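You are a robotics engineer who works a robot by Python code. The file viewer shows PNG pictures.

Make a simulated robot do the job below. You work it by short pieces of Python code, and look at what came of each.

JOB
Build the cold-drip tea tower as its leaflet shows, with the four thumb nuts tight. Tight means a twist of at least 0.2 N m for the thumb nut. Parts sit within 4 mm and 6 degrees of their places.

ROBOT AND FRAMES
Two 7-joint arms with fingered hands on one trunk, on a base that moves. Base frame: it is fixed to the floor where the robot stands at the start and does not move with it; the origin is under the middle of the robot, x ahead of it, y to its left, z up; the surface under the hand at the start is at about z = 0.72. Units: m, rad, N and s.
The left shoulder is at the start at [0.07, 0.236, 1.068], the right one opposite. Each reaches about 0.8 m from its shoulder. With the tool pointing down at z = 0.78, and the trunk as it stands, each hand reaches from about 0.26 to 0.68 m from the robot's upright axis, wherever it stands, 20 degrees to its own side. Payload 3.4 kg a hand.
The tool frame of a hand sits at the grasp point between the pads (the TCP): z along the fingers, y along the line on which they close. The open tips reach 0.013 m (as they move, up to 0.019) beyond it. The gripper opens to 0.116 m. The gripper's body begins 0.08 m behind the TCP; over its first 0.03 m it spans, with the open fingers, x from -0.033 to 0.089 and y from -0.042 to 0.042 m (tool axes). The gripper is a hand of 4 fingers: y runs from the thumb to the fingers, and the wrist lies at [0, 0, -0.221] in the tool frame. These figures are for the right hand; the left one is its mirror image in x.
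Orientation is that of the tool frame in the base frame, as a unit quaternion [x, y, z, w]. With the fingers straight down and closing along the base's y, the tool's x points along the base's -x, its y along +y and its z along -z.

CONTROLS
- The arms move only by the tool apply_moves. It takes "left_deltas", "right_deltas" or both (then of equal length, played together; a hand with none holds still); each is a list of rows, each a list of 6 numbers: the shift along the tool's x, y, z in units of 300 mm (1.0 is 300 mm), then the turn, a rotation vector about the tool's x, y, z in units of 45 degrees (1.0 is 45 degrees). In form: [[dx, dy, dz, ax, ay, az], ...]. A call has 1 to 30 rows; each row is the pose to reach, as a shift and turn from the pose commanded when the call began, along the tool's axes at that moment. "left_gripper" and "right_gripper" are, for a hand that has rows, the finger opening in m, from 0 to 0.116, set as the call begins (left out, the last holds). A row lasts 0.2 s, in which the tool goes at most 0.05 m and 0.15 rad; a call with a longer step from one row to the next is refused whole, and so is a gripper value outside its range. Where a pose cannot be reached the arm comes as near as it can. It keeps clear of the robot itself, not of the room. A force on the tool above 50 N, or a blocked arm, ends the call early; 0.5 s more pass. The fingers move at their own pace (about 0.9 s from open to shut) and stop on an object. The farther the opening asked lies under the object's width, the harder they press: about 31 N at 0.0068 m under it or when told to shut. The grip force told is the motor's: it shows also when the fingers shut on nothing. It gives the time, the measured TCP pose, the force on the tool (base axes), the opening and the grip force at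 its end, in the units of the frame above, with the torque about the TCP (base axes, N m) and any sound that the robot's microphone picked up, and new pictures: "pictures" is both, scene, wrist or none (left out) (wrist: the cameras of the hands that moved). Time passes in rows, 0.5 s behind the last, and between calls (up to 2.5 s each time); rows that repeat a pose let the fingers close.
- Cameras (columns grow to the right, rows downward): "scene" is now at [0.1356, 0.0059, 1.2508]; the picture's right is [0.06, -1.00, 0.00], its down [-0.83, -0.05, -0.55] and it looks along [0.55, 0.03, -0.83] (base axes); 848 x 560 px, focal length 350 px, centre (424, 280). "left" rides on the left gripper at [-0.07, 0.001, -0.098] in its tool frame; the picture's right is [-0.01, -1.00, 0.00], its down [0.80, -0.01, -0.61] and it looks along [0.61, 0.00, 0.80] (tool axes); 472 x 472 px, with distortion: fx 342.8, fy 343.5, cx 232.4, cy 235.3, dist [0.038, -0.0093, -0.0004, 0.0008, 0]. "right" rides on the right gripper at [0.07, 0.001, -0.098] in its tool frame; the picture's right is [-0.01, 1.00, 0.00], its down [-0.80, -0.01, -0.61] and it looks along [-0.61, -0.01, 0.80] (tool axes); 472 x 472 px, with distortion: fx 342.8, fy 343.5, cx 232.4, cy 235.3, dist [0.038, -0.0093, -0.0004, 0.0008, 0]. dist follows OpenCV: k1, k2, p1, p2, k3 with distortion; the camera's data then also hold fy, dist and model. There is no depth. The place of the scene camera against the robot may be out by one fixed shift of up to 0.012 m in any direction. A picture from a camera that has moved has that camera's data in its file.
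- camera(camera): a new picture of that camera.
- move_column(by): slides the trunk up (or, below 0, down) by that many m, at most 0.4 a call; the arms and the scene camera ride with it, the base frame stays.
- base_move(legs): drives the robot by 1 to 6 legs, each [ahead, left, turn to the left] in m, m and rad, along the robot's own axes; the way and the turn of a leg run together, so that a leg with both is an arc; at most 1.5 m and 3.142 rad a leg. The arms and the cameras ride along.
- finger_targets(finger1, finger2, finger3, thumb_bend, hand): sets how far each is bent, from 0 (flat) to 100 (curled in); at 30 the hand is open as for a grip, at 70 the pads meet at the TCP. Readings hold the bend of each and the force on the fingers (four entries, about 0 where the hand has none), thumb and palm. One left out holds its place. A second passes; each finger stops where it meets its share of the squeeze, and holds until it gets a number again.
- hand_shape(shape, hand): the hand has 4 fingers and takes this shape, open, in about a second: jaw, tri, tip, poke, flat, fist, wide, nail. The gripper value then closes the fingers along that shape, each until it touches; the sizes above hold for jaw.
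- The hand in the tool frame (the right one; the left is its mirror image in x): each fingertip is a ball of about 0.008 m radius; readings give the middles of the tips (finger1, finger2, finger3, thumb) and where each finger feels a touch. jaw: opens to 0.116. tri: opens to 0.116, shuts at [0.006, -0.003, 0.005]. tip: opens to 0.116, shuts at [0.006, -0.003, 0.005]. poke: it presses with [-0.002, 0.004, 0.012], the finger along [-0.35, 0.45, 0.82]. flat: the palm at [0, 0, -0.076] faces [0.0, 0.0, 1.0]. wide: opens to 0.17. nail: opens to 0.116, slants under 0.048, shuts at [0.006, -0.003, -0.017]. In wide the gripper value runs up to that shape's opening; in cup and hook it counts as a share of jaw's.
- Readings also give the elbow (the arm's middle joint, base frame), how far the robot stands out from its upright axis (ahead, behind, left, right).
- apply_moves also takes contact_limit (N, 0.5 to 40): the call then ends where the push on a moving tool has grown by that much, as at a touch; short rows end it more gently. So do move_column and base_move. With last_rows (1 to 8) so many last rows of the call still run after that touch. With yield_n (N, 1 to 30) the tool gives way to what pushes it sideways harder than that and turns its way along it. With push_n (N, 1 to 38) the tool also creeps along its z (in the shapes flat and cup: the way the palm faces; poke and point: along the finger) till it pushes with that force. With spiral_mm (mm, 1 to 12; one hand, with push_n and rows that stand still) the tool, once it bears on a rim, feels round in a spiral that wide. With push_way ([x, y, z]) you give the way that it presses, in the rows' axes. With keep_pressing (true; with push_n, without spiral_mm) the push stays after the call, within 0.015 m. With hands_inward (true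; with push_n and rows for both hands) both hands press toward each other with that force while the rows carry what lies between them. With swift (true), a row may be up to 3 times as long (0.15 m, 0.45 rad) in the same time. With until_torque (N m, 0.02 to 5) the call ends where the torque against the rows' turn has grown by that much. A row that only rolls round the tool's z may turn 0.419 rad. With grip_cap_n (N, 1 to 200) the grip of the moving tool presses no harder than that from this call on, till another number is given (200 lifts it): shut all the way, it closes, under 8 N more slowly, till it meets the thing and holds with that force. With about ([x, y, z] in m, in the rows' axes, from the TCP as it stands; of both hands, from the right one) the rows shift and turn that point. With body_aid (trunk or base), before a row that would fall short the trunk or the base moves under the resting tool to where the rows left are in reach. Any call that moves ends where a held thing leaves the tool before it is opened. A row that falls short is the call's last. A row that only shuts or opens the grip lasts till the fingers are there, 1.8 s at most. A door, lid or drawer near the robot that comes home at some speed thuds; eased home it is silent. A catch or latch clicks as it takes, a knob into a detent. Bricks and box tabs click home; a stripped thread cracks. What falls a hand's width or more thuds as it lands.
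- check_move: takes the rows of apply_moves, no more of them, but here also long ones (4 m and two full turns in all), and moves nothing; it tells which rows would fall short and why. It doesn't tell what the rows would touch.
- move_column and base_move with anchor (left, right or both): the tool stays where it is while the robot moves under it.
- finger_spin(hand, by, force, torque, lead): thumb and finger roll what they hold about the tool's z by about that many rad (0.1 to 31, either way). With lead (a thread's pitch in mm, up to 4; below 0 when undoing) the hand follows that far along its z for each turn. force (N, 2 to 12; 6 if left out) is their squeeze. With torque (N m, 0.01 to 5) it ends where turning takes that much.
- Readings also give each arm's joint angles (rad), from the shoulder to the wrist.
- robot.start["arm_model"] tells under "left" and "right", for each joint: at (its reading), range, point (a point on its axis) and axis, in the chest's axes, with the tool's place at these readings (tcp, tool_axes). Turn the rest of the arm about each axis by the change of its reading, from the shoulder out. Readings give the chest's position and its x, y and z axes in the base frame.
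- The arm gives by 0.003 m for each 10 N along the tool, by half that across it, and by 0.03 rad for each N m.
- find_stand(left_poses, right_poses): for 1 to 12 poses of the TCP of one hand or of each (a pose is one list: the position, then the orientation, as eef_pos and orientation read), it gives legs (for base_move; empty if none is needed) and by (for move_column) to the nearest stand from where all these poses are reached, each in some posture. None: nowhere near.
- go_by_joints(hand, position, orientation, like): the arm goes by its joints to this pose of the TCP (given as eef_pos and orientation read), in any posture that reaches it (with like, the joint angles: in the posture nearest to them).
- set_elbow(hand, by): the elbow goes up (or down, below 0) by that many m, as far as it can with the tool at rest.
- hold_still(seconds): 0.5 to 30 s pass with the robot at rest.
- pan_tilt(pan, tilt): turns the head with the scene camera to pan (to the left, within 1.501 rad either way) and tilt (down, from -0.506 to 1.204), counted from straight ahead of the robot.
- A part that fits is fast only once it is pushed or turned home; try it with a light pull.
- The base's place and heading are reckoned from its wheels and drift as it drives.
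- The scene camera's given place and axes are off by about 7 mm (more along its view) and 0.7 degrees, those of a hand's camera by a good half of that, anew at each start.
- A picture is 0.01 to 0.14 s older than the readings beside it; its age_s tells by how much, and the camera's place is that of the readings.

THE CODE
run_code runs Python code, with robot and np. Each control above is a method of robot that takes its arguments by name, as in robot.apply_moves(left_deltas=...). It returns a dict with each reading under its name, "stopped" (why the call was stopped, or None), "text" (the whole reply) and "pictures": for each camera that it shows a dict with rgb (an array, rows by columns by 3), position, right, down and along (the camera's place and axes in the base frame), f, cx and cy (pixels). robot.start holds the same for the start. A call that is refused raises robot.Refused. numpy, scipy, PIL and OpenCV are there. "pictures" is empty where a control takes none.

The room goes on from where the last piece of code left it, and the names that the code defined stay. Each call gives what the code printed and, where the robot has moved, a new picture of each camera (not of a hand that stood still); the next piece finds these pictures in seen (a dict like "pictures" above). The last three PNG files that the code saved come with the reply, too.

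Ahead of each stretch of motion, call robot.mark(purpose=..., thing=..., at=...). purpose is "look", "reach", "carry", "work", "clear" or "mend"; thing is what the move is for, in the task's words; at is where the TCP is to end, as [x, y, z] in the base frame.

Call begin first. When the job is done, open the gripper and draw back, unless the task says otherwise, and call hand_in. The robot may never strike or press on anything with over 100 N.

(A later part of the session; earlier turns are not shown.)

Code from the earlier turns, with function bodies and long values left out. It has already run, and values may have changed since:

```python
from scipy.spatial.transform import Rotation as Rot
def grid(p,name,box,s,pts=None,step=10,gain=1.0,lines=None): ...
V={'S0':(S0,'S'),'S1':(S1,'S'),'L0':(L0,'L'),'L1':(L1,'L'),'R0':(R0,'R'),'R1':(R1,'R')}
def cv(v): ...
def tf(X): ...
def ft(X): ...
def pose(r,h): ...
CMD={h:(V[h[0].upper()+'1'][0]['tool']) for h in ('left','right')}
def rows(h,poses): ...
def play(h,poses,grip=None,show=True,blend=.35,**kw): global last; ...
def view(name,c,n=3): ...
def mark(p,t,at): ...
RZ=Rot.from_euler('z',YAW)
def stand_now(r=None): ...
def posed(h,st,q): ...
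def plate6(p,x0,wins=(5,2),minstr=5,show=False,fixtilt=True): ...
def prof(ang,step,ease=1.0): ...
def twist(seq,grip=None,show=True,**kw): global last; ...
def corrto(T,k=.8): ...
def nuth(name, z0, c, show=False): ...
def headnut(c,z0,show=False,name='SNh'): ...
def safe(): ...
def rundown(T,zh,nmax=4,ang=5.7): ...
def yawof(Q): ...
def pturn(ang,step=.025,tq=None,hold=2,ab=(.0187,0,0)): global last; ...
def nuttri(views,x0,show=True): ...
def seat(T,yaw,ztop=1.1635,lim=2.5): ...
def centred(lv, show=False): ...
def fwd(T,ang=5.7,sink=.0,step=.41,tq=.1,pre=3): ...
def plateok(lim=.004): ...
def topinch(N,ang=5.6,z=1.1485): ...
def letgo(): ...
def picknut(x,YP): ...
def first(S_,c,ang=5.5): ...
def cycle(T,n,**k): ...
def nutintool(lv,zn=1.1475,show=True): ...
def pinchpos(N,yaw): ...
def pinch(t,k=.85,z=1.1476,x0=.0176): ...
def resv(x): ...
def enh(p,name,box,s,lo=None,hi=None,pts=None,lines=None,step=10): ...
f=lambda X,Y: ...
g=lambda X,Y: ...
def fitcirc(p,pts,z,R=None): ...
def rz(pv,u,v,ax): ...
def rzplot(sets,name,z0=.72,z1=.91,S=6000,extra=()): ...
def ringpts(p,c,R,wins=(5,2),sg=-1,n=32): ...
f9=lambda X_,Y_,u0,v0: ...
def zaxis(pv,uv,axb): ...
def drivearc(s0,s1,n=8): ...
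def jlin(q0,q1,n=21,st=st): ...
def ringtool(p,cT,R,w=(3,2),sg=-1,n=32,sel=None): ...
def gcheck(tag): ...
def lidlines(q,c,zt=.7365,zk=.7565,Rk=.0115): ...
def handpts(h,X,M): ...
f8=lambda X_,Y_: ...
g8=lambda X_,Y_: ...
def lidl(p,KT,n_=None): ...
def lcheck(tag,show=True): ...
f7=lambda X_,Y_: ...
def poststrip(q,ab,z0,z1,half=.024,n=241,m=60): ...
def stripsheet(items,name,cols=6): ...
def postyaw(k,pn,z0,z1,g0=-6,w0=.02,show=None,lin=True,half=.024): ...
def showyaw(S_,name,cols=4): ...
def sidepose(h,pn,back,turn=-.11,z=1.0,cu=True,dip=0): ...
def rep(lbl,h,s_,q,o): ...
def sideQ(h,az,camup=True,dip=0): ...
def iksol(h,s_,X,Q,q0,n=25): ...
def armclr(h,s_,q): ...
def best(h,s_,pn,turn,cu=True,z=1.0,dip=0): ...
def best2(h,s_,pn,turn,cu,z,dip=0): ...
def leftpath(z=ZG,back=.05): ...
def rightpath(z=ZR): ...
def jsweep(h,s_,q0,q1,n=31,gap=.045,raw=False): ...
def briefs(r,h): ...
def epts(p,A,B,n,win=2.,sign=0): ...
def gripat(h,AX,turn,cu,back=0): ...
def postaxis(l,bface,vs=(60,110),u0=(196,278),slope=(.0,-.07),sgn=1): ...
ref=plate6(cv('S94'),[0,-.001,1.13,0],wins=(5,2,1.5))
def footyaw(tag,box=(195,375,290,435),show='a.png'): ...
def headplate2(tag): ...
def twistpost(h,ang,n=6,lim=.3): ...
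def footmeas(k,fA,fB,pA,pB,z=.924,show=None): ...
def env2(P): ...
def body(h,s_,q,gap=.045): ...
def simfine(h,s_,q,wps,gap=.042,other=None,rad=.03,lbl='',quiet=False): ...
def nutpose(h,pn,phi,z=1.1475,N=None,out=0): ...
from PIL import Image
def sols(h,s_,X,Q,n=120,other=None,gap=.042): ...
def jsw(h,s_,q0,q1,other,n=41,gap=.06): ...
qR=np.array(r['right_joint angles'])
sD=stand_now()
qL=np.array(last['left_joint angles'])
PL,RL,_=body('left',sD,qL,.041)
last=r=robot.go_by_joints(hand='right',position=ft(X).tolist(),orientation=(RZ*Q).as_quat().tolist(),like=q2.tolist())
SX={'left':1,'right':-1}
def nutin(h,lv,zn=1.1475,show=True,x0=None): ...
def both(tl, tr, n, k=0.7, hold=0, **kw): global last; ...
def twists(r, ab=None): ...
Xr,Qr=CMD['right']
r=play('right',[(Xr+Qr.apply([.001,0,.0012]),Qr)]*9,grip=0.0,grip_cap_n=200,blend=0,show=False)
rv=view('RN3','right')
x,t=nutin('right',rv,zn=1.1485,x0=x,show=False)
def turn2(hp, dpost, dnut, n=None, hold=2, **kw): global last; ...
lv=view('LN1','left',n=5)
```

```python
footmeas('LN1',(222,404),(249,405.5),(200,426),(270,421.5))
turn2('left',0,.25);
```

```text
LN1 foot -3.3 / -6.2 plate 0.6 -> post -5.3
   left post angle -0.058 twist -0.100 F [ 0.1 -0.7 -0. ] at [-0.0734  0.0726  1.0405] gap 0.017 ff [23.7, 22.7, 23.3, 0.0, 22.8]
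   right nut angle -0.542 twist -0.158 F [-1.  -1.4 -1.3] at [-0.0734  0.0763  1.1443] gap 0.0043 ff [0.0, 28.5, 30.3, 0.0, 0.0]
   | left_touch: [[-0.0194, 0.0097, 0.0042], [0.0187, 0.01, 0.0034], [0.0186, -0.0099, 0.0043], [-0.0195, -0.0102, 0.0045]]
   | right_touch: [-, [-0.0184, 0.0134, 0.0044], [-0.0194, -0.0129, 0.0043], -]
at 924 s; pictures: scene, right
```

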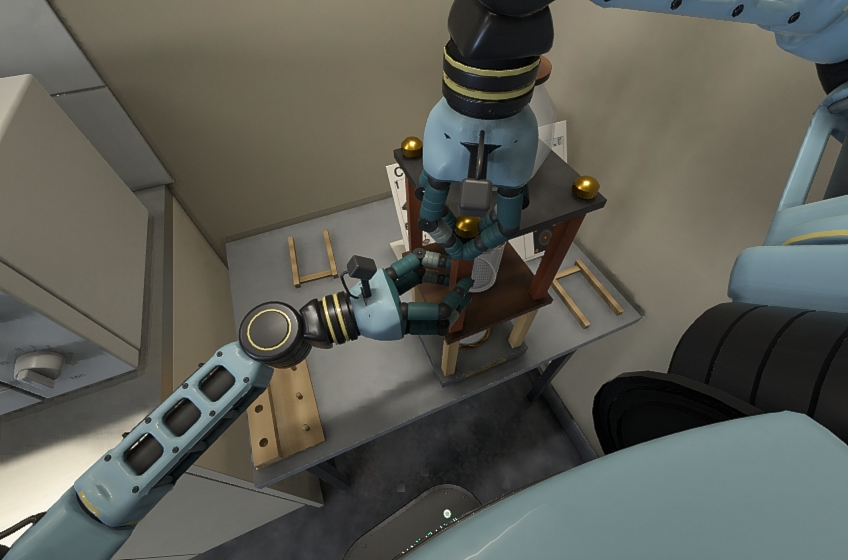

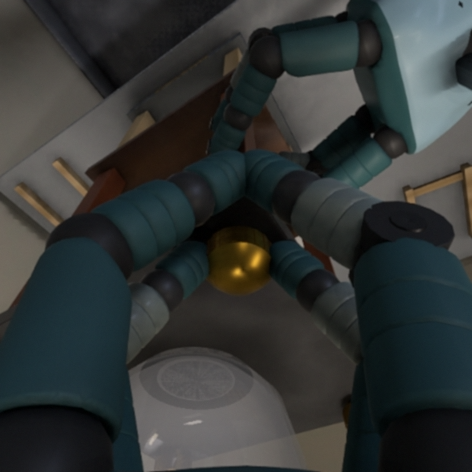

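```python
sD=stand_now(); qR=np.array(last['right_joint angles']); qL=np.array(last['left_joint angles']); PL,RL,_=body('left',sD,qL,.02)
for ph in(.4,.5,.6,.7,.8,.9): simfine('right',sD,qR,[nutpose('right','NL',ph,1.1485,N=[-.074,.0755])],gap=.027,other=(PL,RL),lbl=str(ph))
turn2('left',.06,.26);
```

```text
Traceback (most recent call last):
  File "code390", line 1, in <module>
    sD=stand_now(); qR=np.array(last['right_joint angles']); qL=np.array(last['left_joint angles']); PL,RL,_=body('left',sD,qL,.02)
                                                                                                             ~~~~^^^^^^^^^^^^^^^^^^
  File "code371", line 14, in body
    X,Q,(S,E,W)=posed(h,s_,q); s=1 if h=='right' else -1; y=gap/2+.008; yk=.036+gap*.3
                ~~~~~^^^^^^^^
  File "code192", line 6, in posed
    x,m,pts,_=fk(h,q); return R2@(x+off)+o,Rot.from_matrix(R2@m),pts[[1,3,5]]@R2.T+o
              ~~^^^^^
  File "code45", line 9, in fk
    p=Pm[i];a=Am[i]; pts.append(R_@p+t); axs.append(R_@a); Ri=rv(a,q[i]-at[i]); t=R_@(p-Ri@p)+t; R_=R_@Ri
                                                              ~~^^^^^^^^^^^^^^
TypeError: 'dict' object is not callable
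at 924 s; pictures: none, as the robot has not moved
```

```python
RV=rv
def rv(a,t): return Rot.from_rotvec(np.asarray(a,float)*t).as_matrix()
sD=stand_now(); qR=np.array(last['right_joint angles']); qL=np.array(last['left_joint angles']); PL,RL,_=body('left',sD,qL,.02)
print(posed('right',sD,qR)[0],tf(pose(last,'right')[0]))
for ph in(.4,.5,.6,.7,.8,.9): simfine('right',sD,qR,[nutpose('right','NL',ph,1.1485,N=[-.074,.0755])],gap=.027,other=(PL,RL),lbl=str(ph))
```

```text
[-0.089   0.084   1.1491] [-0.0894  0.086   1.1483]
   0.4 err 0.000 jl 0.184 plates 0.004 posts 0.008 globe 0.029 arm 0.051 [ 2.34  1.14 -1.78  2.33  2.14 -1.71  0.16] E [-0.18 -0.2   1.31]
   0.5 err 0.000 jl 0.180 plates 0.004 posts 0.009 globe 0.025 arm 0.051 [ 2.33  1.15 -1.77  2.33  2.14 -1.72  0.06] E [-0.18 -0.21  1.31]
   0.6 err 0.000 jl 0.177 plates 0.004 posts 0.009 globe 0.021 arm 0.051 [ 2.32  1.15 -1.76  2.34  2.14 -1.73 -0.04] E [-0.18 -0.21  1.31]
   0.7 err 0.000 jl 0.175 plates 0.004 posts 0.009 globe 0.017 arm 0.051 [ 2.32  1.16 -1.75  2.34  2.14 -1.73 -0.14] E [-0.19 -0.21  1.31]
   0.8 err 0.000 jl 0.173 plates 0.004 posts 0.009 globe 0.013 arm 0.051 [ 2.31  1.17 -1.74  2.34  2.14 -1.74 -0.24] E [-0.19 -0.21  1.3 ]
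   0.9 err 0.000 jl 0.172 plates 0.004 posts 0.009 globe 0.009 arm 0.051 [ 2.3   1.18 -1.73  2.34  2.13 -1.75 -0.34] E [-0.19 -0.21  1.3 ]
at 924 s; pictures: none, as the robot has not moved
```

```python
turn2('left',.06,.26);
lv=view('LN2','left',n=5); grid(lv,'a.png',(190,370,300,440),10,gain=1.8,step=5)
```

```text
left post angle 0.005 twist -0.271 F [2.8 1.4 0.3] at [-0.0738  0.0722  1.0403] gap 0.0164 ff [24.8, 24.4, 24.4, 0.1, 22.1]
   right nut angle -0.282 twist -0.130 F [-3.3 -3.5  1.9] at [-0.0752  0.0766  1.1433] gap 0.0046 ff [0.1, 28.1, 31.8, 0.0, 0.1]
   | left_touch: [[-0.0192, 0.0102, 0.0047], [0.0186, 0.0098, 0.0039], [0.0195, -0.01, 0.0044], [-0.0187, -0.0096, 0.0042]]
   | right_touch: [-, [-0.0178, 0.0128, 0.0038], [-0.0191, -0.0123, 0.0035], -]
at 927 s; pictures: scene, right, left, a.png
```

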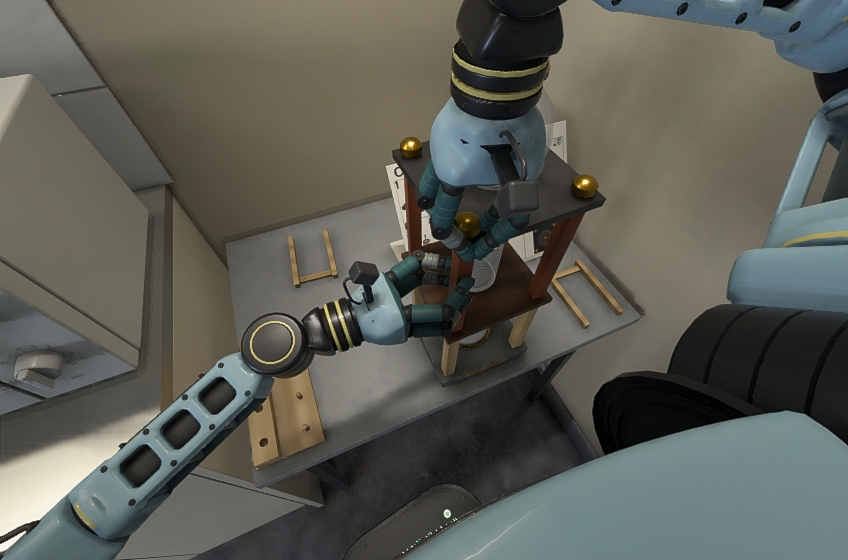

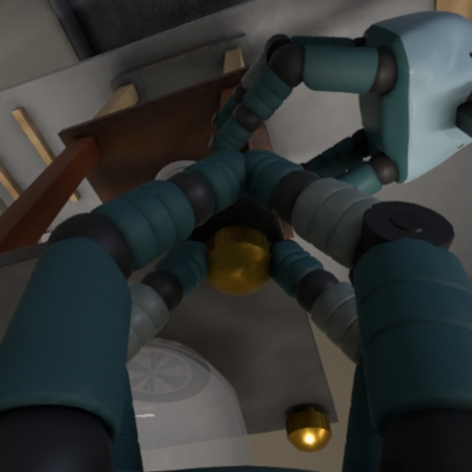

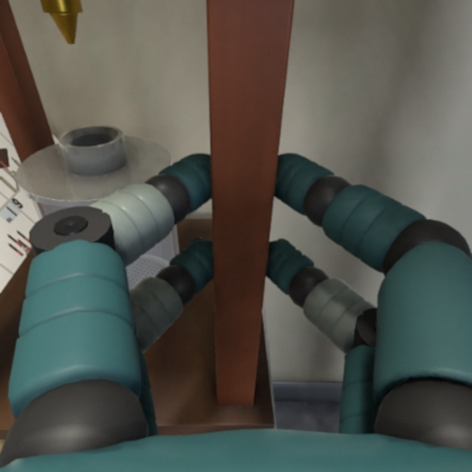

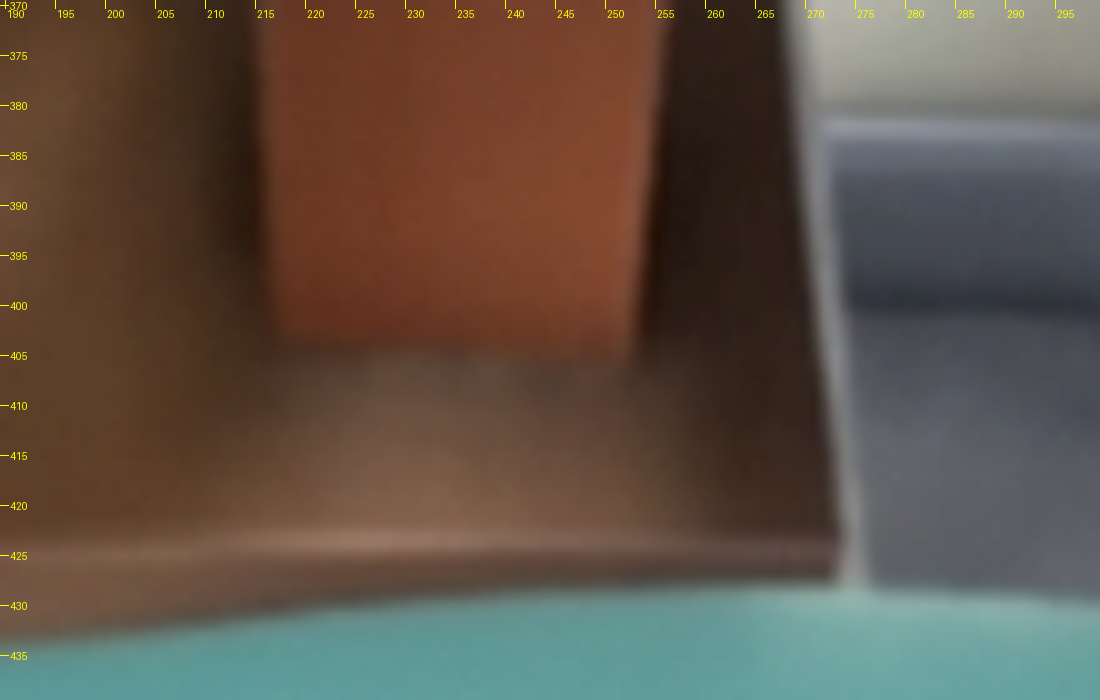

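```python
footmeas('LN2',(222,403.5),(249,405),(200,424),(270,424))
print(ref); headplate2('m1'); x0_=plate6(cv('c0'),ref,wins=(5,2,1.5))
RV=view('RN4','right'); plate6(RV,[0,.001,1.132,0],wins=(5,2),show=True)
print(postyaw('Sm1','NL',.94,.98,lin=False),postyaw('c0','NL',.94,.98,lin=False))
A=V['c0'][0]['rgb']; B=V['Sm1'][0]['rgb']
Image.fromarray(np.hstack([A[120:400,370:630],B[120:400,370:630]])).resize((1820,980),Image.BICUBIC).save('b.png')
```

```text
LN2 foot -2.7 / 0.0 plate 0.7 -> post -2.0
[-0.0006 -0.0007  1.1312  0.0045]
plate6 [0.0007 0.0014 1.1316 0.025 ] [3, 10, 14, 11] 1
   plate moved [0.0013 0.0021 0.0003 0.0205]
plate6 [-0.0003 -0.0006  1.1311  0.0052] [16, 21, 22, 18] 1
plate6 [0.0039 0.0013 1.1318 0.025 ] [15, 15, 1, 0] 7
(np.float64(-3.9253380795760213), np.float64(20.804788063947466), np.float64(1.499369133830037)) (np.float64(-13.487727566792076), np.float64(22.111564254193652), np.float64(1.498263191885602))
at 927 s; pictures: a.png, b.png
```

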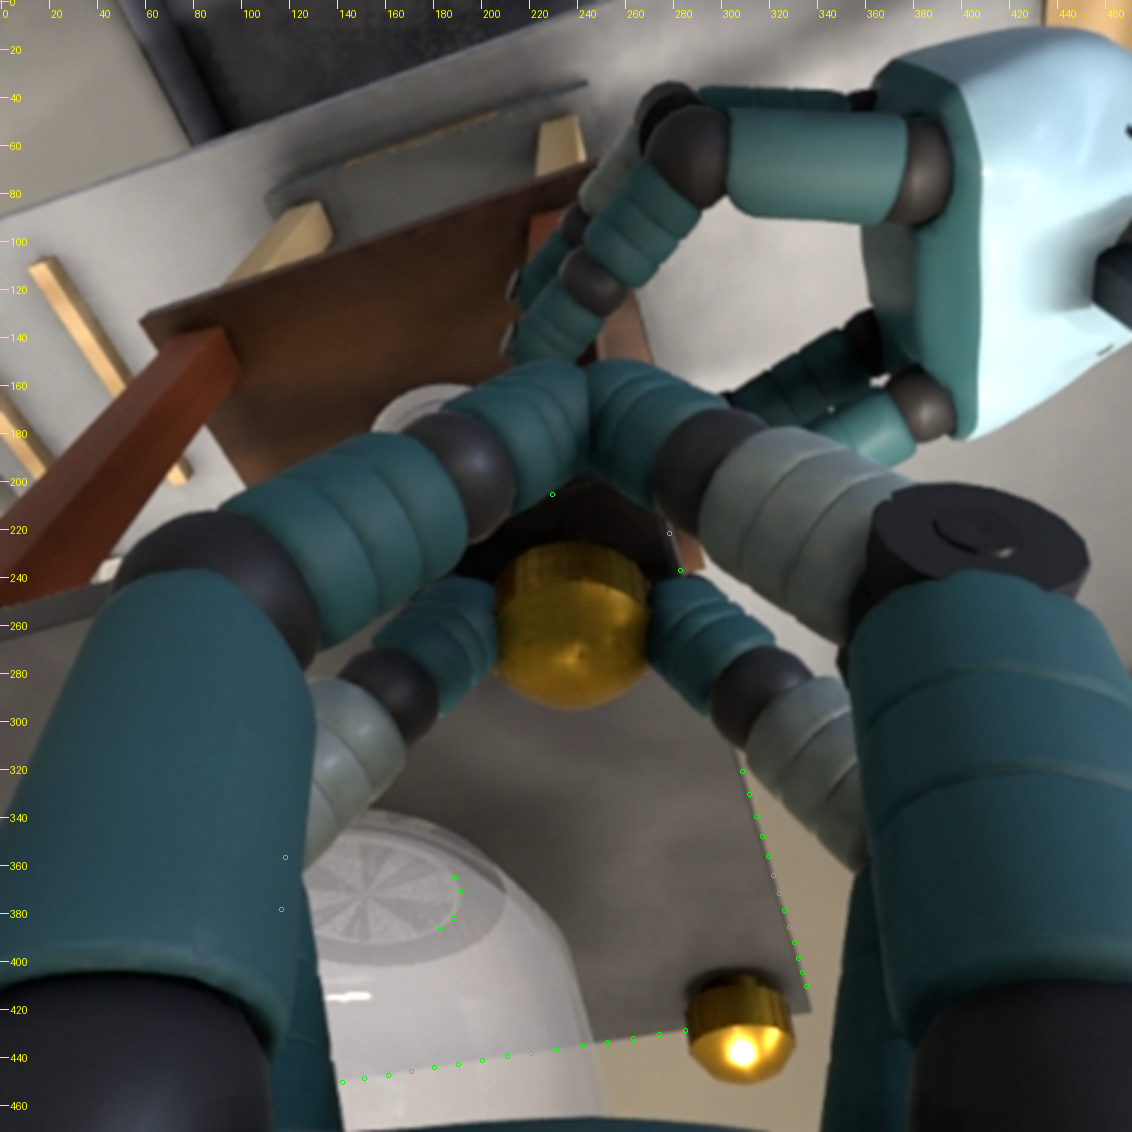

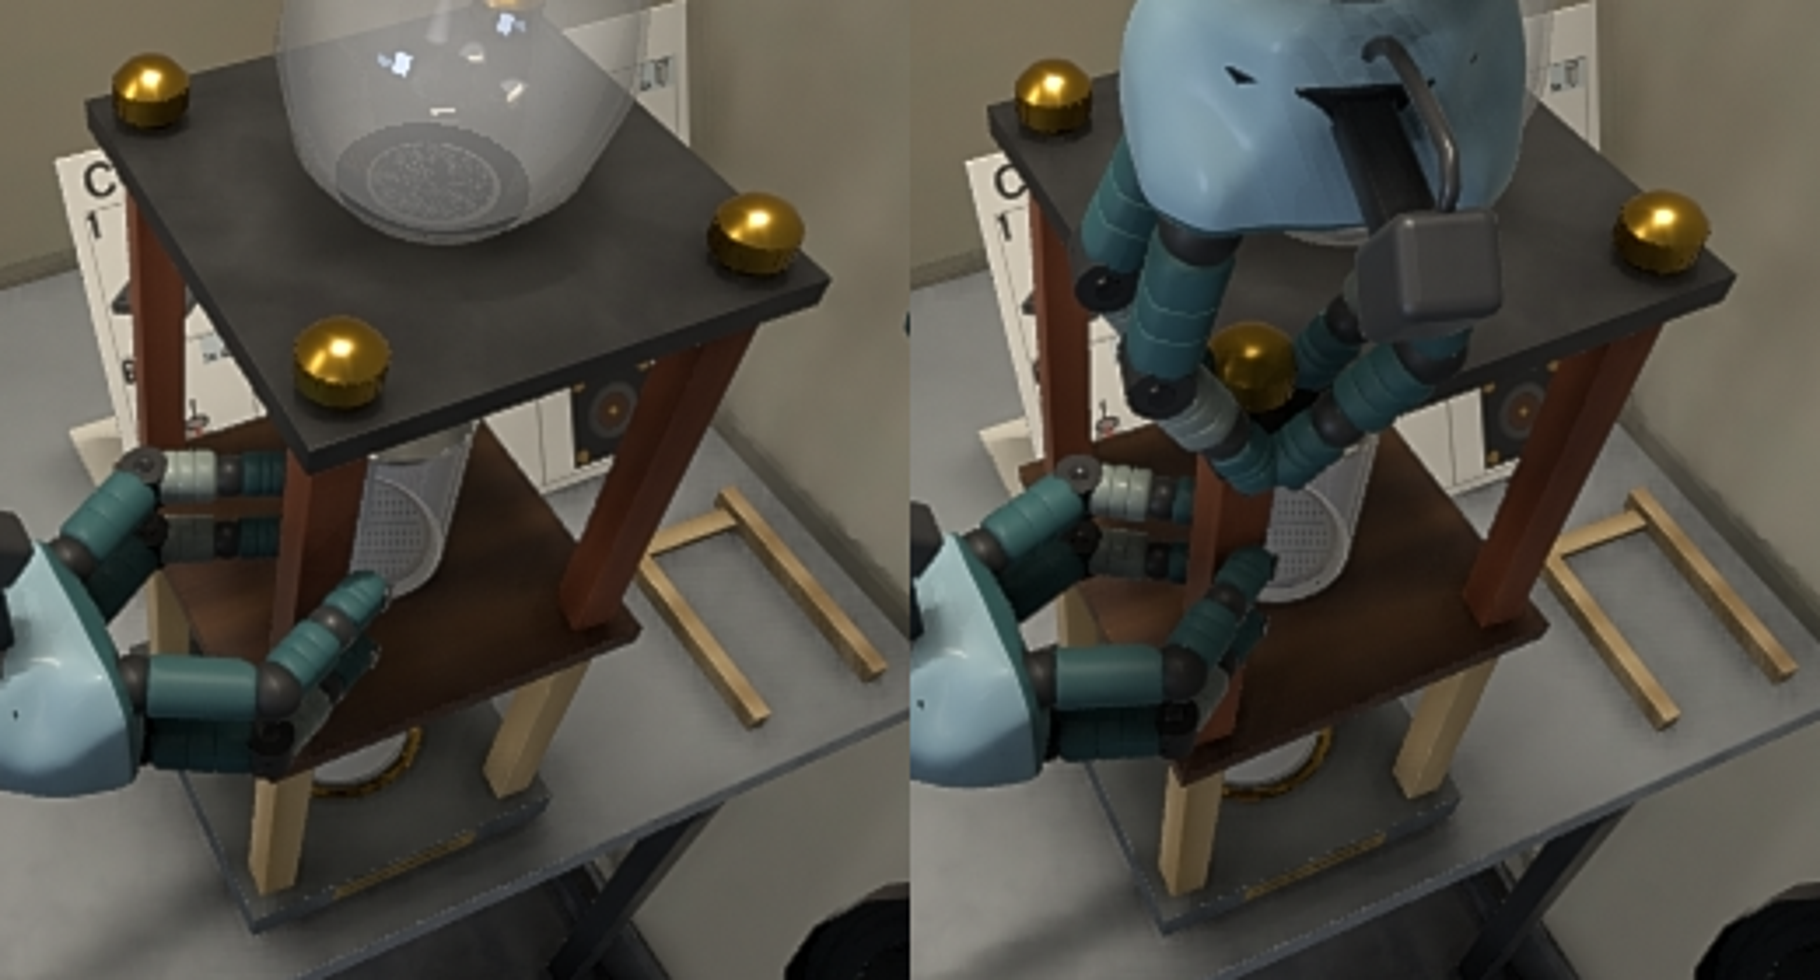

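```python
def turn2(hp,dpost,dnut,n=None,hold=2,relief=.00025,**kw):
    # counter-clockwise (seen from above) positive; the nut hand also gives way to the side force it feels
    global last
    hn='left' if hp=='right' else 'right'; n=n or int(np.ceil(max(abs(dpost)/.02,abs(dnut)/.025,1))); a={}; P={}
    for h,d,c in((hp,dpost,[0,0,.004]),(hn,dnut,[.0187*SX[hn],0,0])):
        if d==0: continue
        X,Q=CMD[h]; C=X+Q.apply(c); ps=[]
        F=np.array(last.get(h+'_mean force') or last[h+'_wrist_force'])*[1,1,.5]; sh=np.clip(F*relief,-.0015,.0015)*(h==hn)
        for t in np.arange(1,n+1)/n:
            dR=Rot.from_euler('z',d*t); ps.append((C+dR.apply(X-C)+sh*min(1,t*n/3),dR*Q))
        P[h]=ps+[ps[-1]]*hold; a[h+'_deltas']=rows(h,P[h])
    t=robot.check_move(**a)['text']
    if 'every row' not in t.split('\n')[0]: raise RuntimeError(t)
    last=r=robot.apply_moves(**a,**kw)
    for h,ps in P.items(): CMD[h]=pose(r,h) if r['stopped'] else ps[-1]
    return twists(r)
turn2('left',0,.2);
lv=view('LN3','left',n=5); grid(lv,'a.png',(190,370,300,440),10,gain=1.8,step=5); headplate2('m2');
```

```text
left post angle 0.007 twist -0.190 F [2.5 1.1 0.2] at [-0.0735  0.0728  1.0388] gap 0.0169 ff [24.7, 24.0, 24.8, 0.1, 22.0]
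   right nut angle -0.081 twist -0.066 F [-3.  -2.7 -0.4] at [-0.0753  0.0744  1.1425] gap 0.0046 ff [0.0, 28.1, 31.1, 0.0, 0.1]
   | left_touch: [[-0.0193, 0.01, 0.0043], [0.0186, 0.0094, 0.0038], [0.0191, -0.0099, 0.0046], [-0.0191, -0.01, 0.0044]]
   | right_touch: [-, [-0.0178, 0.0132, 0.0035], [-0.0194, -0.013, 0.0037], -]
plate6 [0.0005 0.001  1.1314 0.022 ] [2, 10, 13, 10] 3
   plate moved [0.0011 0.0017 0.0002 0.0176]
at 929 s; pictures: scene, right, left, a.png
```

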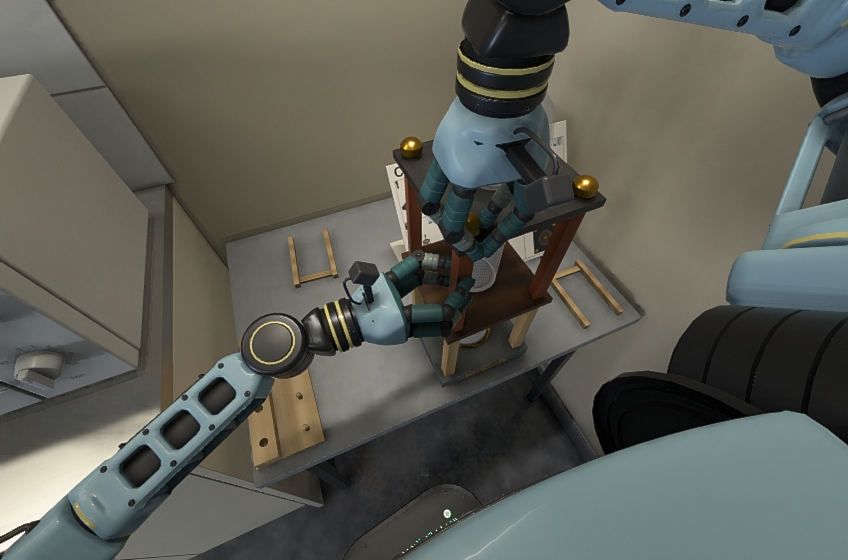

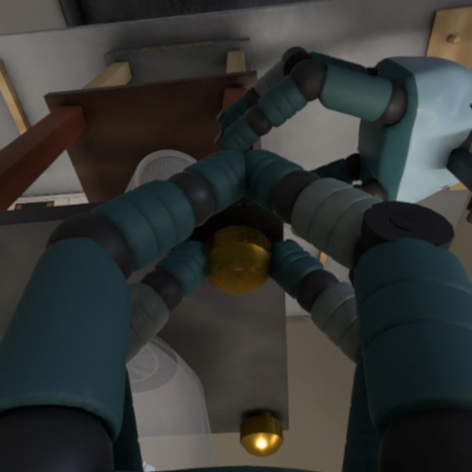

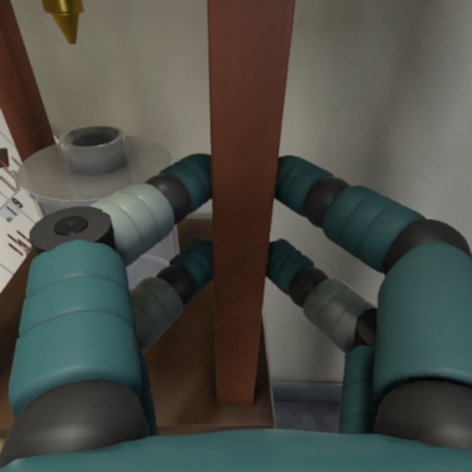

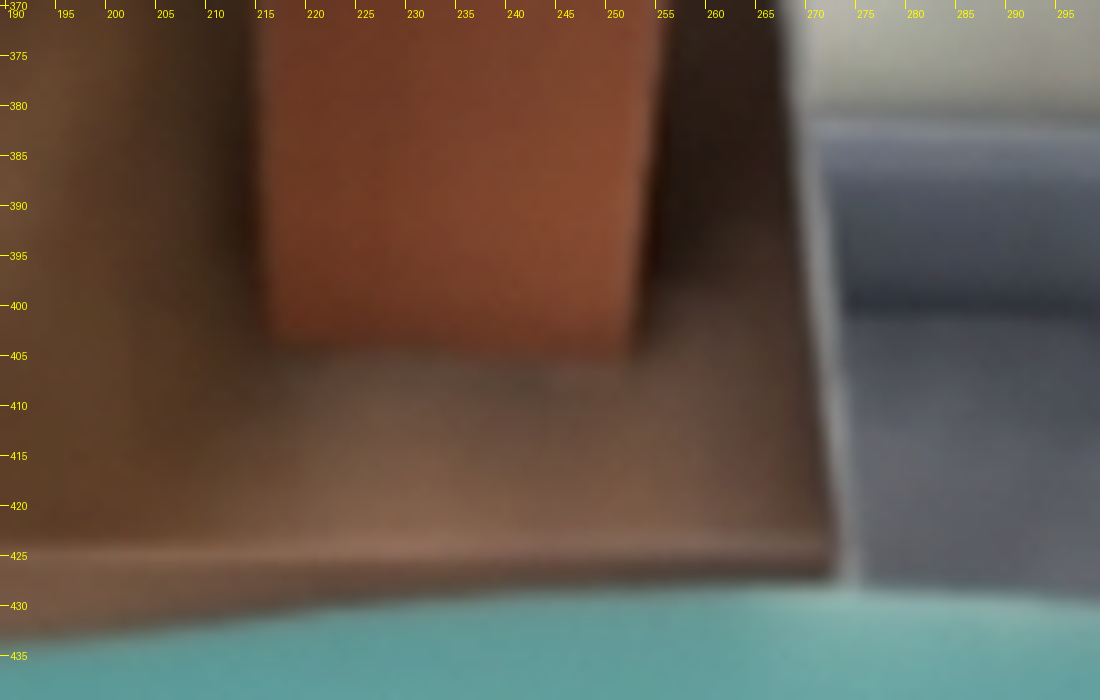

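```python
turn2('left',.06,.03);
lv=view('LN4','left',n=5); grid(lv,'a.png',(190,370,300,440),10,gain=1.8,step=5); headplate2('m3');
```

```text
left post angle 0.063 twist -0.274 F [ 1.1 -2.1 -0.1] at [-0.0736  0.0726  1.0387] gap 0.0169 ff [23.8, 23.9, 24.7, 0.1, 21.7]
   right nut angle -0.049 twist -0.031 F [-2.   0.7  0.9] at [-0.075   0.074   1.1439] gap 0.0046 ff [0.0, 30.1, 29.3, 0.0, 0.1]
   | left_touch: [[-0.0188, 0.0104, 0.0044], [0.0193, 0.0102, 0.0033], [0.0193, -0.0103, 0.0039], [-0.0186, -0.0093, 0.0045]]
   | right_touch: [-, [-0.019, 0.0131, 0.0035], [-0.0194, -0.0131, 0.0041], -]
plate6 [0.0002 0.0007 1.1314 0.0247] [3, 12, 14, 8] 3
   plate moved [0.0008 0.0014 0.0001 0.0202]
at 930 s; pictures: scene, left, a.png
```

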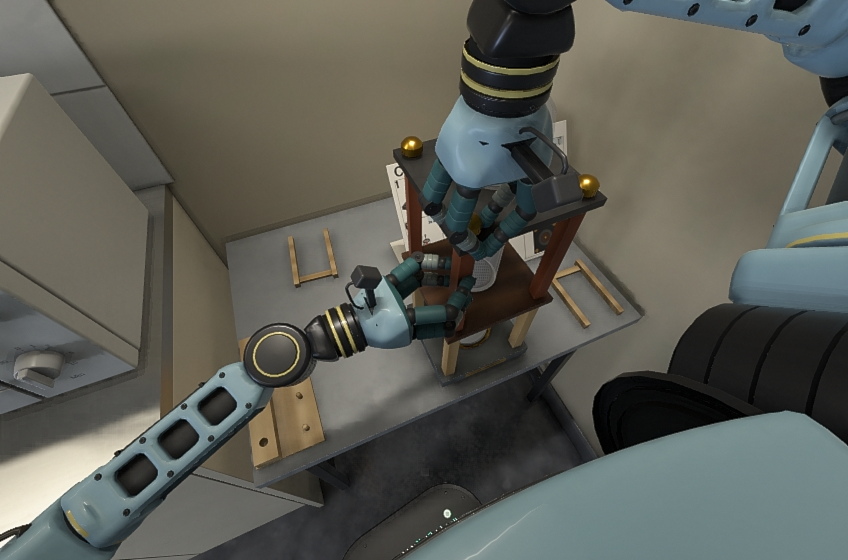

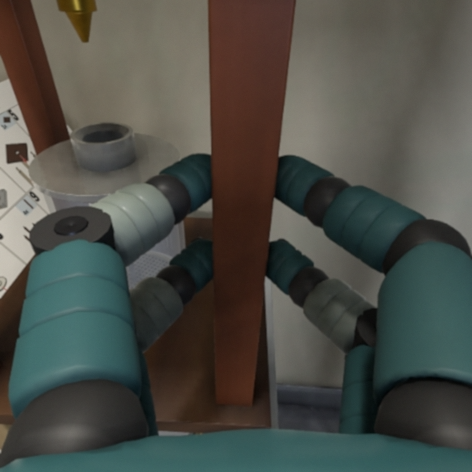

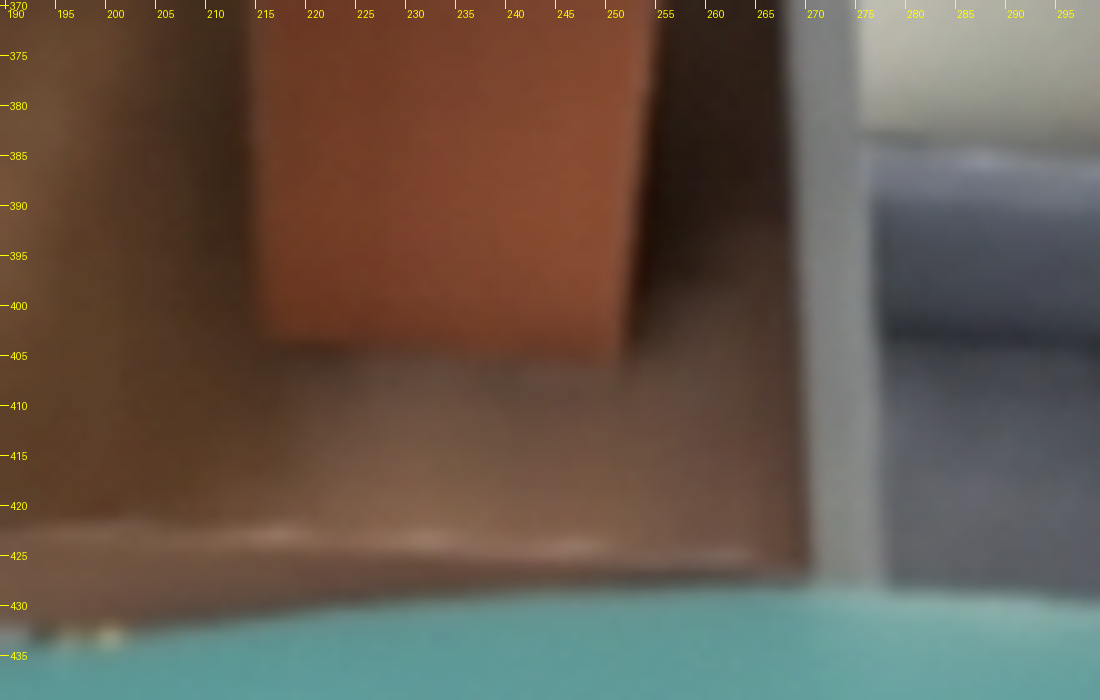

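```python
turn2('left',-.035,-.75,n=16);
headplate2('m4');
```

```text
left post angle 0.037 twist -0.167 F [ 2.  -3.2  0.3] at [-0.0735  0.0702  1.0401] gap 0.0165 ff [24.1, 23.2, 25.0, 0.0, 20.4]
   right nut angle -0.791 twist 0.075 F [-2.1  4.8 -0.9] at [-0.0764  0.0755  1.1438] gap 0.0042 ff [0.1, 28.8, 25.5, 0.0, 0.0]
   | left_touch: [[-0.0187, 0.0102, 0.004], [0.0192, 0.0098, 0.0049], [0.0184, -0.0096, 0.004], [-0.019, -0.01, 0.0043]]
   | right_touch: [-, [-0.02, 0.0124, 0.0045], [-0.02, -0.0112, 0.0039], -]
plate6 [ 0.0002 -0.0018  1.1308  0.0111] [2, 13, 18, 14] 1
   plate moved [ 0.0007 -0.0011 -0.0004  0.0067]
at 935 s; pictures: scene, right, left
```

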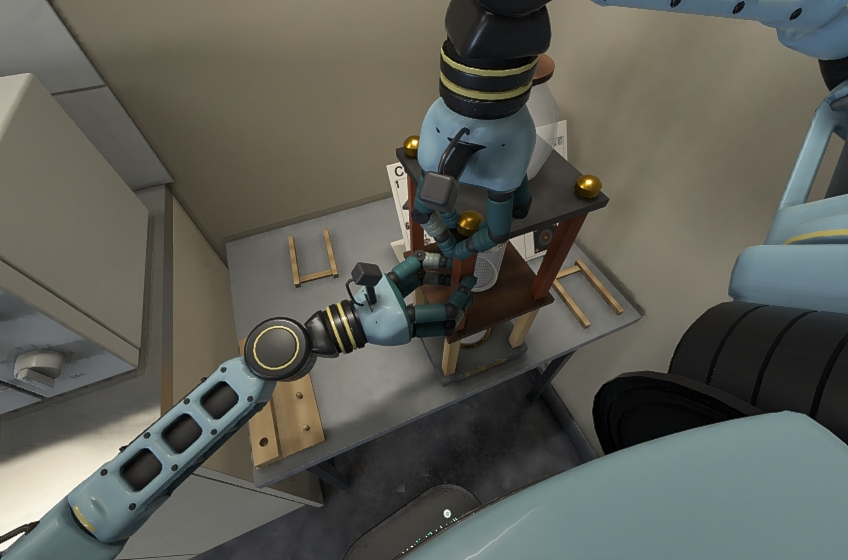

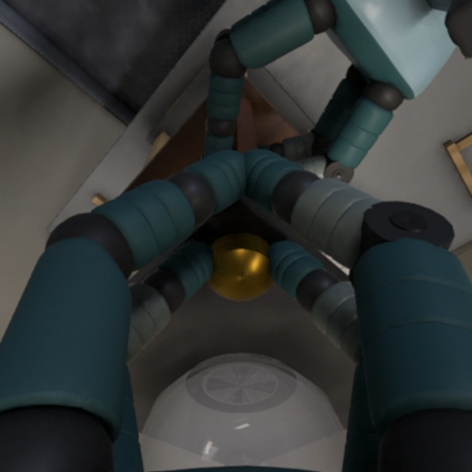

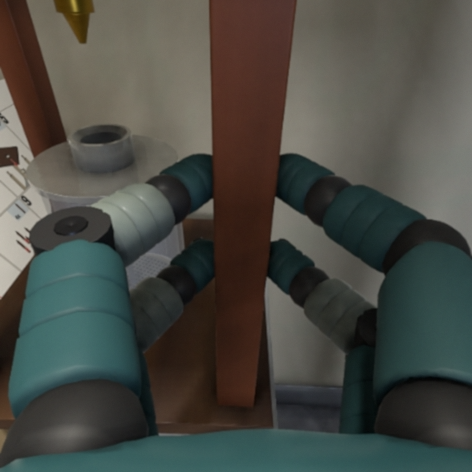

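```python
RV=view('RN5','right'); x,t=nutin('right',RV,zn=1.1485,x0=[-.073,.072])
print(last['right_fingertips'],last['right_ft_torque'],last.get('right_mean force'),last['right_wrist_force'])
```

```text
nut [-0.0744  0.0728  1.1485] in tool [-0.0222 -0.0001 -0.0006] 16 21
[[0.0187, 0.0059, 0.0038], [-0.0187, 0.0168, 0.0032], [-0.0197, -0.0163, 0.0037], [0.0185, -0.0029, 0.0021]] [0.0, 0.01, 0.11] [-1.41, 5.06, -0.87] [-1.8, 4.3, -1.3]
at 935 s; pictures: q.png, a.png
```

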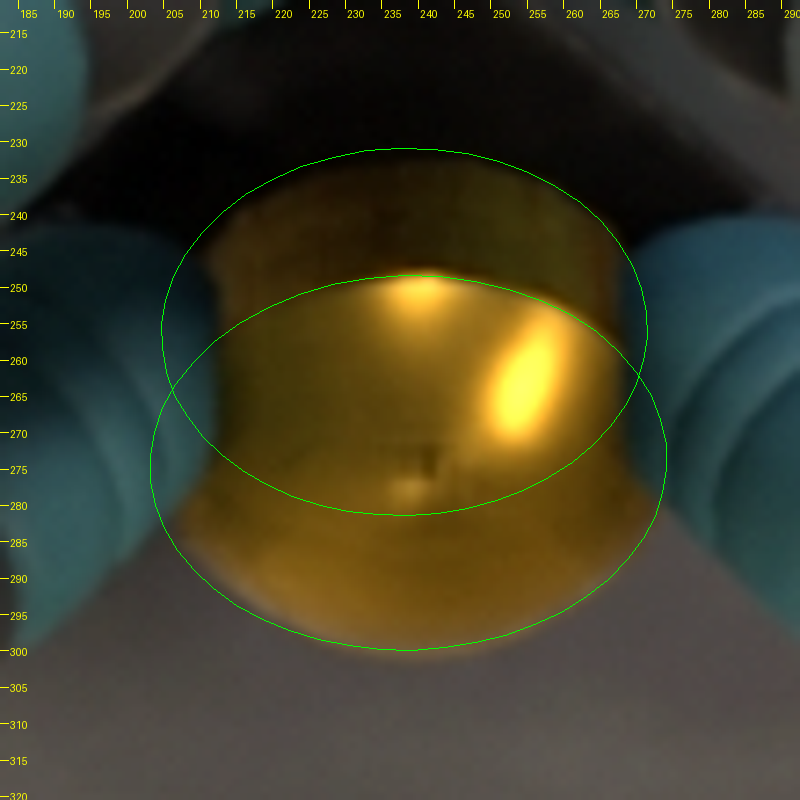

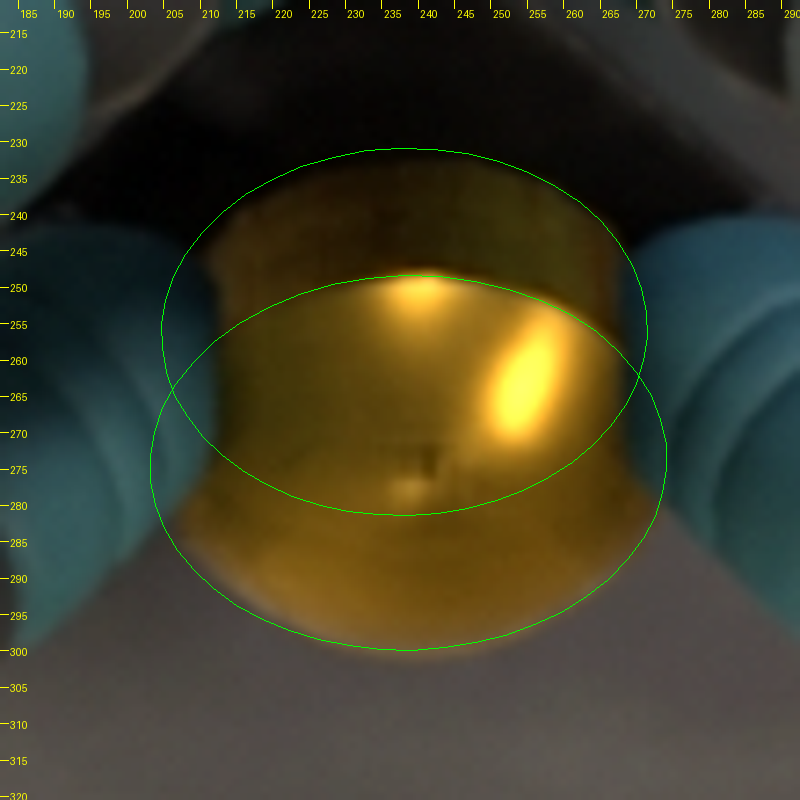

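```python
def turn2(hp,dpost,dnut,n=None,hold=2,relief=.0002,shift=(0,0,0),**kw):
    # counter-clockwise (seen from above) positive; the nut hand also gives way along its closing line
    global last
    hn='left' if hp=='right' else 'right'; n=n or int(np.ceil(max(abs(dpost)/.02,abs(dnut)/.025,1))); a={}; P={}
    for h,d,c in((hp,dpost,[0,0,.004]),(hn,dnut,[.0187*SX[hn],0,0])):
        if d==0: continue
        X,Q=CMD[h]; C=X+Q.apply(c); ps=[]
        F=Q.inv().apply(np.array(last.get(h+'_mean force') or last[h+'_wrist_force']))*[0,1,.5]; sh=Q.apply(np.clip(F*relief,-.001,.001)+shift)*(h==hn)
        for t in np.arange(1,n+1)/n:
            dR=Rot.from_euler('z',d*t); ps.append((C+dR.apply(X-C)+sh*min(1,t*n/3),dR*Q))
        P[h]=ps+[ps[-1]]*hold; a[h+'_deltas']=rows(h,P[h])
    t=robot.check_move(**a)['text']
    if 'every row' not in t.split('\n')[0]: raise RuntimeError(t)
    last=r=robot.apply_moves(**a,**kw)
    for h,ps in P.items(): CMD[h]=pose(r,h) if r['stopped'] else ps[-1]
    return twists(r)
def swingback(h,N,ang,z=None,grip=.042):
    # open on the spot, then swing round the nut (table place N) so that it lies at the inner pair again
    X,Q=CMD[h]; Xm,Qm=pose(last,h); ab=np.array([.0176*SX[h],0,0]); C0=X+Q.apply(ab); C1=ft([*N[:2],z or tf(Xm)[2]])+.6*(X-Xm)
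    n=int(np.ceil(abs(ang)/.12))+1; ps=[(X,Q)]*2
    for t in np.arange(1,n+1)/n:
        s=.5*t+.5*(3*t*t-2*t**3); Qn=Rot.from_euler('z',ang*s)*Q; ps.append((C0+(C1-C0)*min(1,2*t)-Qn.apply(ab),Qn))
    return play(h,ps,grip=grip,show=False)
def pinch2(h,t,k=.85,z=1.1482,x0=.0176):
    X,Q=CMD[h]; dz=np.clip(pose(last,h)[0][2]-z,-.002,.004)*.8
    r=play(h,[(X+Q.apply([k*(t[0]-x0*SX[h]),k*(t[1]+.0002*(h=='right')-.0002*(h=='left')),dz]),Q)]*9,grip=0.0,grip_cap_n=200,blend=0,show=False); twists(r)
    return nutin(h,view('Nr',h),ZN[h],False)
ZN={'right':1.1485,'left':1.1472}
r=swingback('right',[-.0748,.0745],.45,1.1485); twists(r)
RV=view('RN6','right'); x,t=nutin('right',RV,zn=1.1485); headplate2('m5');
```

```text
left post angle 0.036 twist -0.159 F [-0.2 -0.2  1.4] at [-0.074   0.0723  1.0406] gap 0.0166 ff [24.2, 23.2, 25.2, 0.1, 21.6]
   right nut angle -0.343 twist -0.007 F [-0.2 -0.6 -0.2] at [-0.0735  0.0734  1.144 ] gap 0.0424 ff [0.0, 0.1, 0.0, 0.0, 0.1]
   | left_touch: [[-0.0184, 0.01, 0.0038], [0.019, 0.0096, 0.0048], [0.0193, -0.01, 0.0042], [-0.019, -0.0107, 0.0034]]
   nut [-0.0765  0.0741  1.1485] in tool [-0.0152  0.0003 -0.0005] 15 23
plate6 [-0.0005 -0.0007  1.1308  0.0104] [1, 12, 14, 11] 4
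   plate moved [ 0.0001 -0.     -0.0004  0.006 ]
at 937 s; pictures: scene, right, left, q.png, a.png
```

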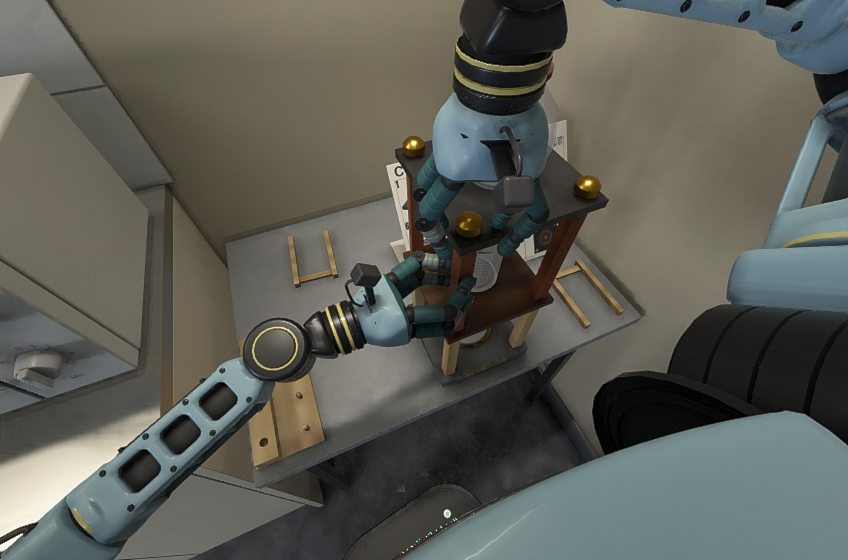

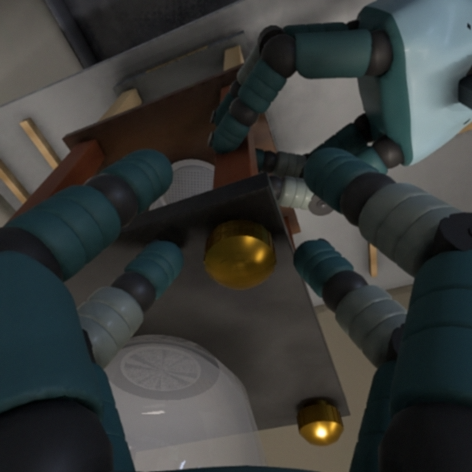

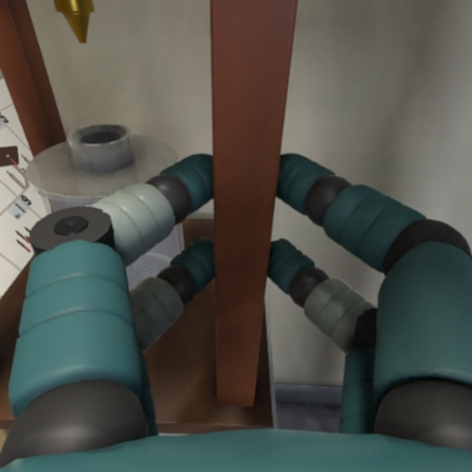

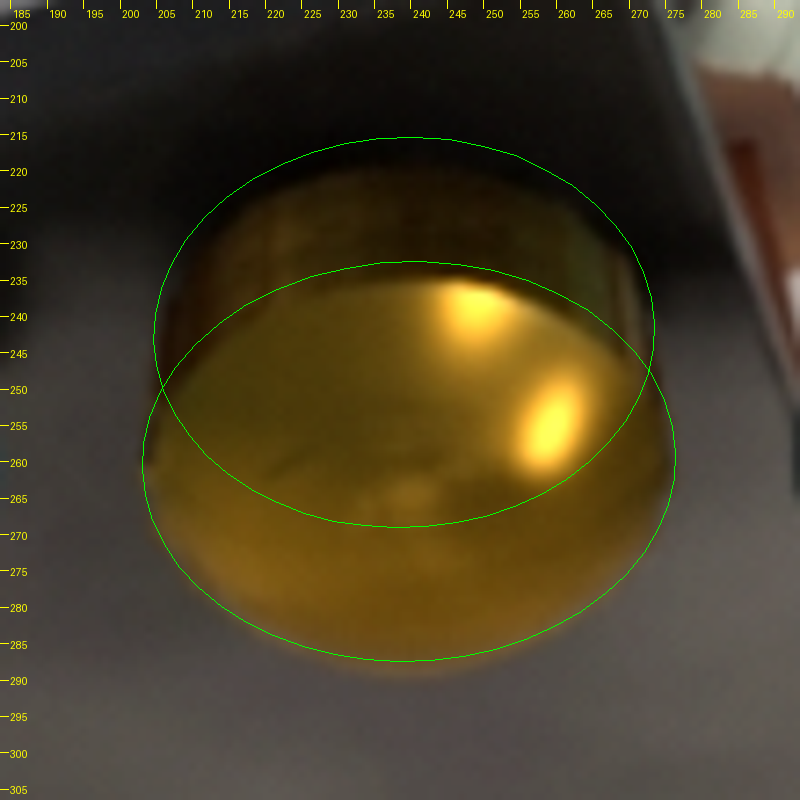

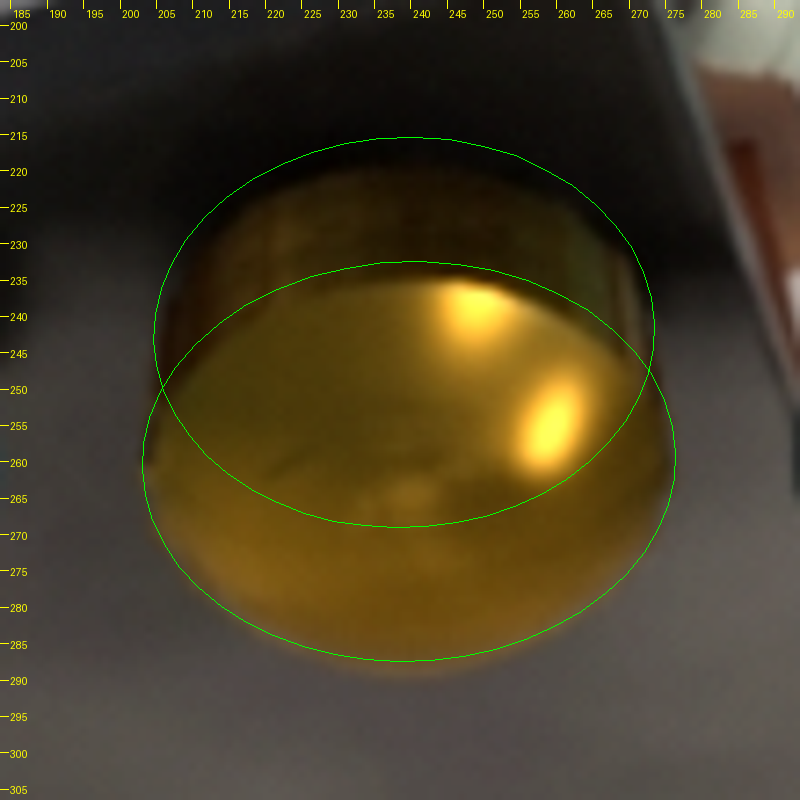

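```python
x,t=pinch2('right',[-.0163,.0003,0])
assert abs(t[0]+.0178)<.0018
turn2('left',0,-.5,n=14,until_torque=.27);
x,t=nutin('right',view('Nr','right'),1.1485,False)
```

```text
left post angle 0.034 twist -0.152 F [ 0.5 -0.6  1.8] at [-0.0742  0.072   1.0406] gap 0.0166 ff [24.2, 23.0, 25.4, 0.1, 21.7]
   right nut angle -0.343 twist -0.118 F [ 0.1  0.4 -0.1] at [-0.074   0.0738  1.1435] gap 0.0063 ff [0.1, 26.9, 26.5, 0.0, 0.1]
   | left_touch: [[-0.0199, 0.0099, 0.0038], [0.0191, 0.0102, 0.0037], [0.0189, -0.0097, 0.0039], [-0.0199, -0.0097, 0.0035]]
   | right_touch: [-, [-0.0177, 0.0134, 0.004], [-0.0194, -0.0136, 0.0041], -]
   nut [-0.0762  0.0731  1.1485] in tool [-0.0168 -0.0013 -0.0008] 14 23
   left post angle 0.035 twist -0.206 F [1.4 1.2 2.4] at [-0.0738  0.0726  1.0407] gap 0.0164 ff [23.6, 23.2, 25.5, 0.0, 20.2]
   right nut angle -0.837 twist 0.275 F [ 0.4 -0.9 -1. ] at [-0.0746  0.0746  1.1448] gap 0.0075 ff [0.0, 27.7, 27.9, 0.1, 0.1]
   | left_touch: [[-0.0186, 0.0097, 0.0042], [0.0185, 0.01, 0.0035], [0.0189, -0.01, 0.0038], [-0.019, -0.0108, 0.0041]]
   | right_touch: [-, [-0.019, 0.0128, 0.0039], [-0.0181, -0.0127, 0.0039], -]
   nut [-0.0759  0.0734  1.1485] in tool [-0.0185 -0.001  -0.0001] 16 23
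at 949 s; pictures: scene, right
```

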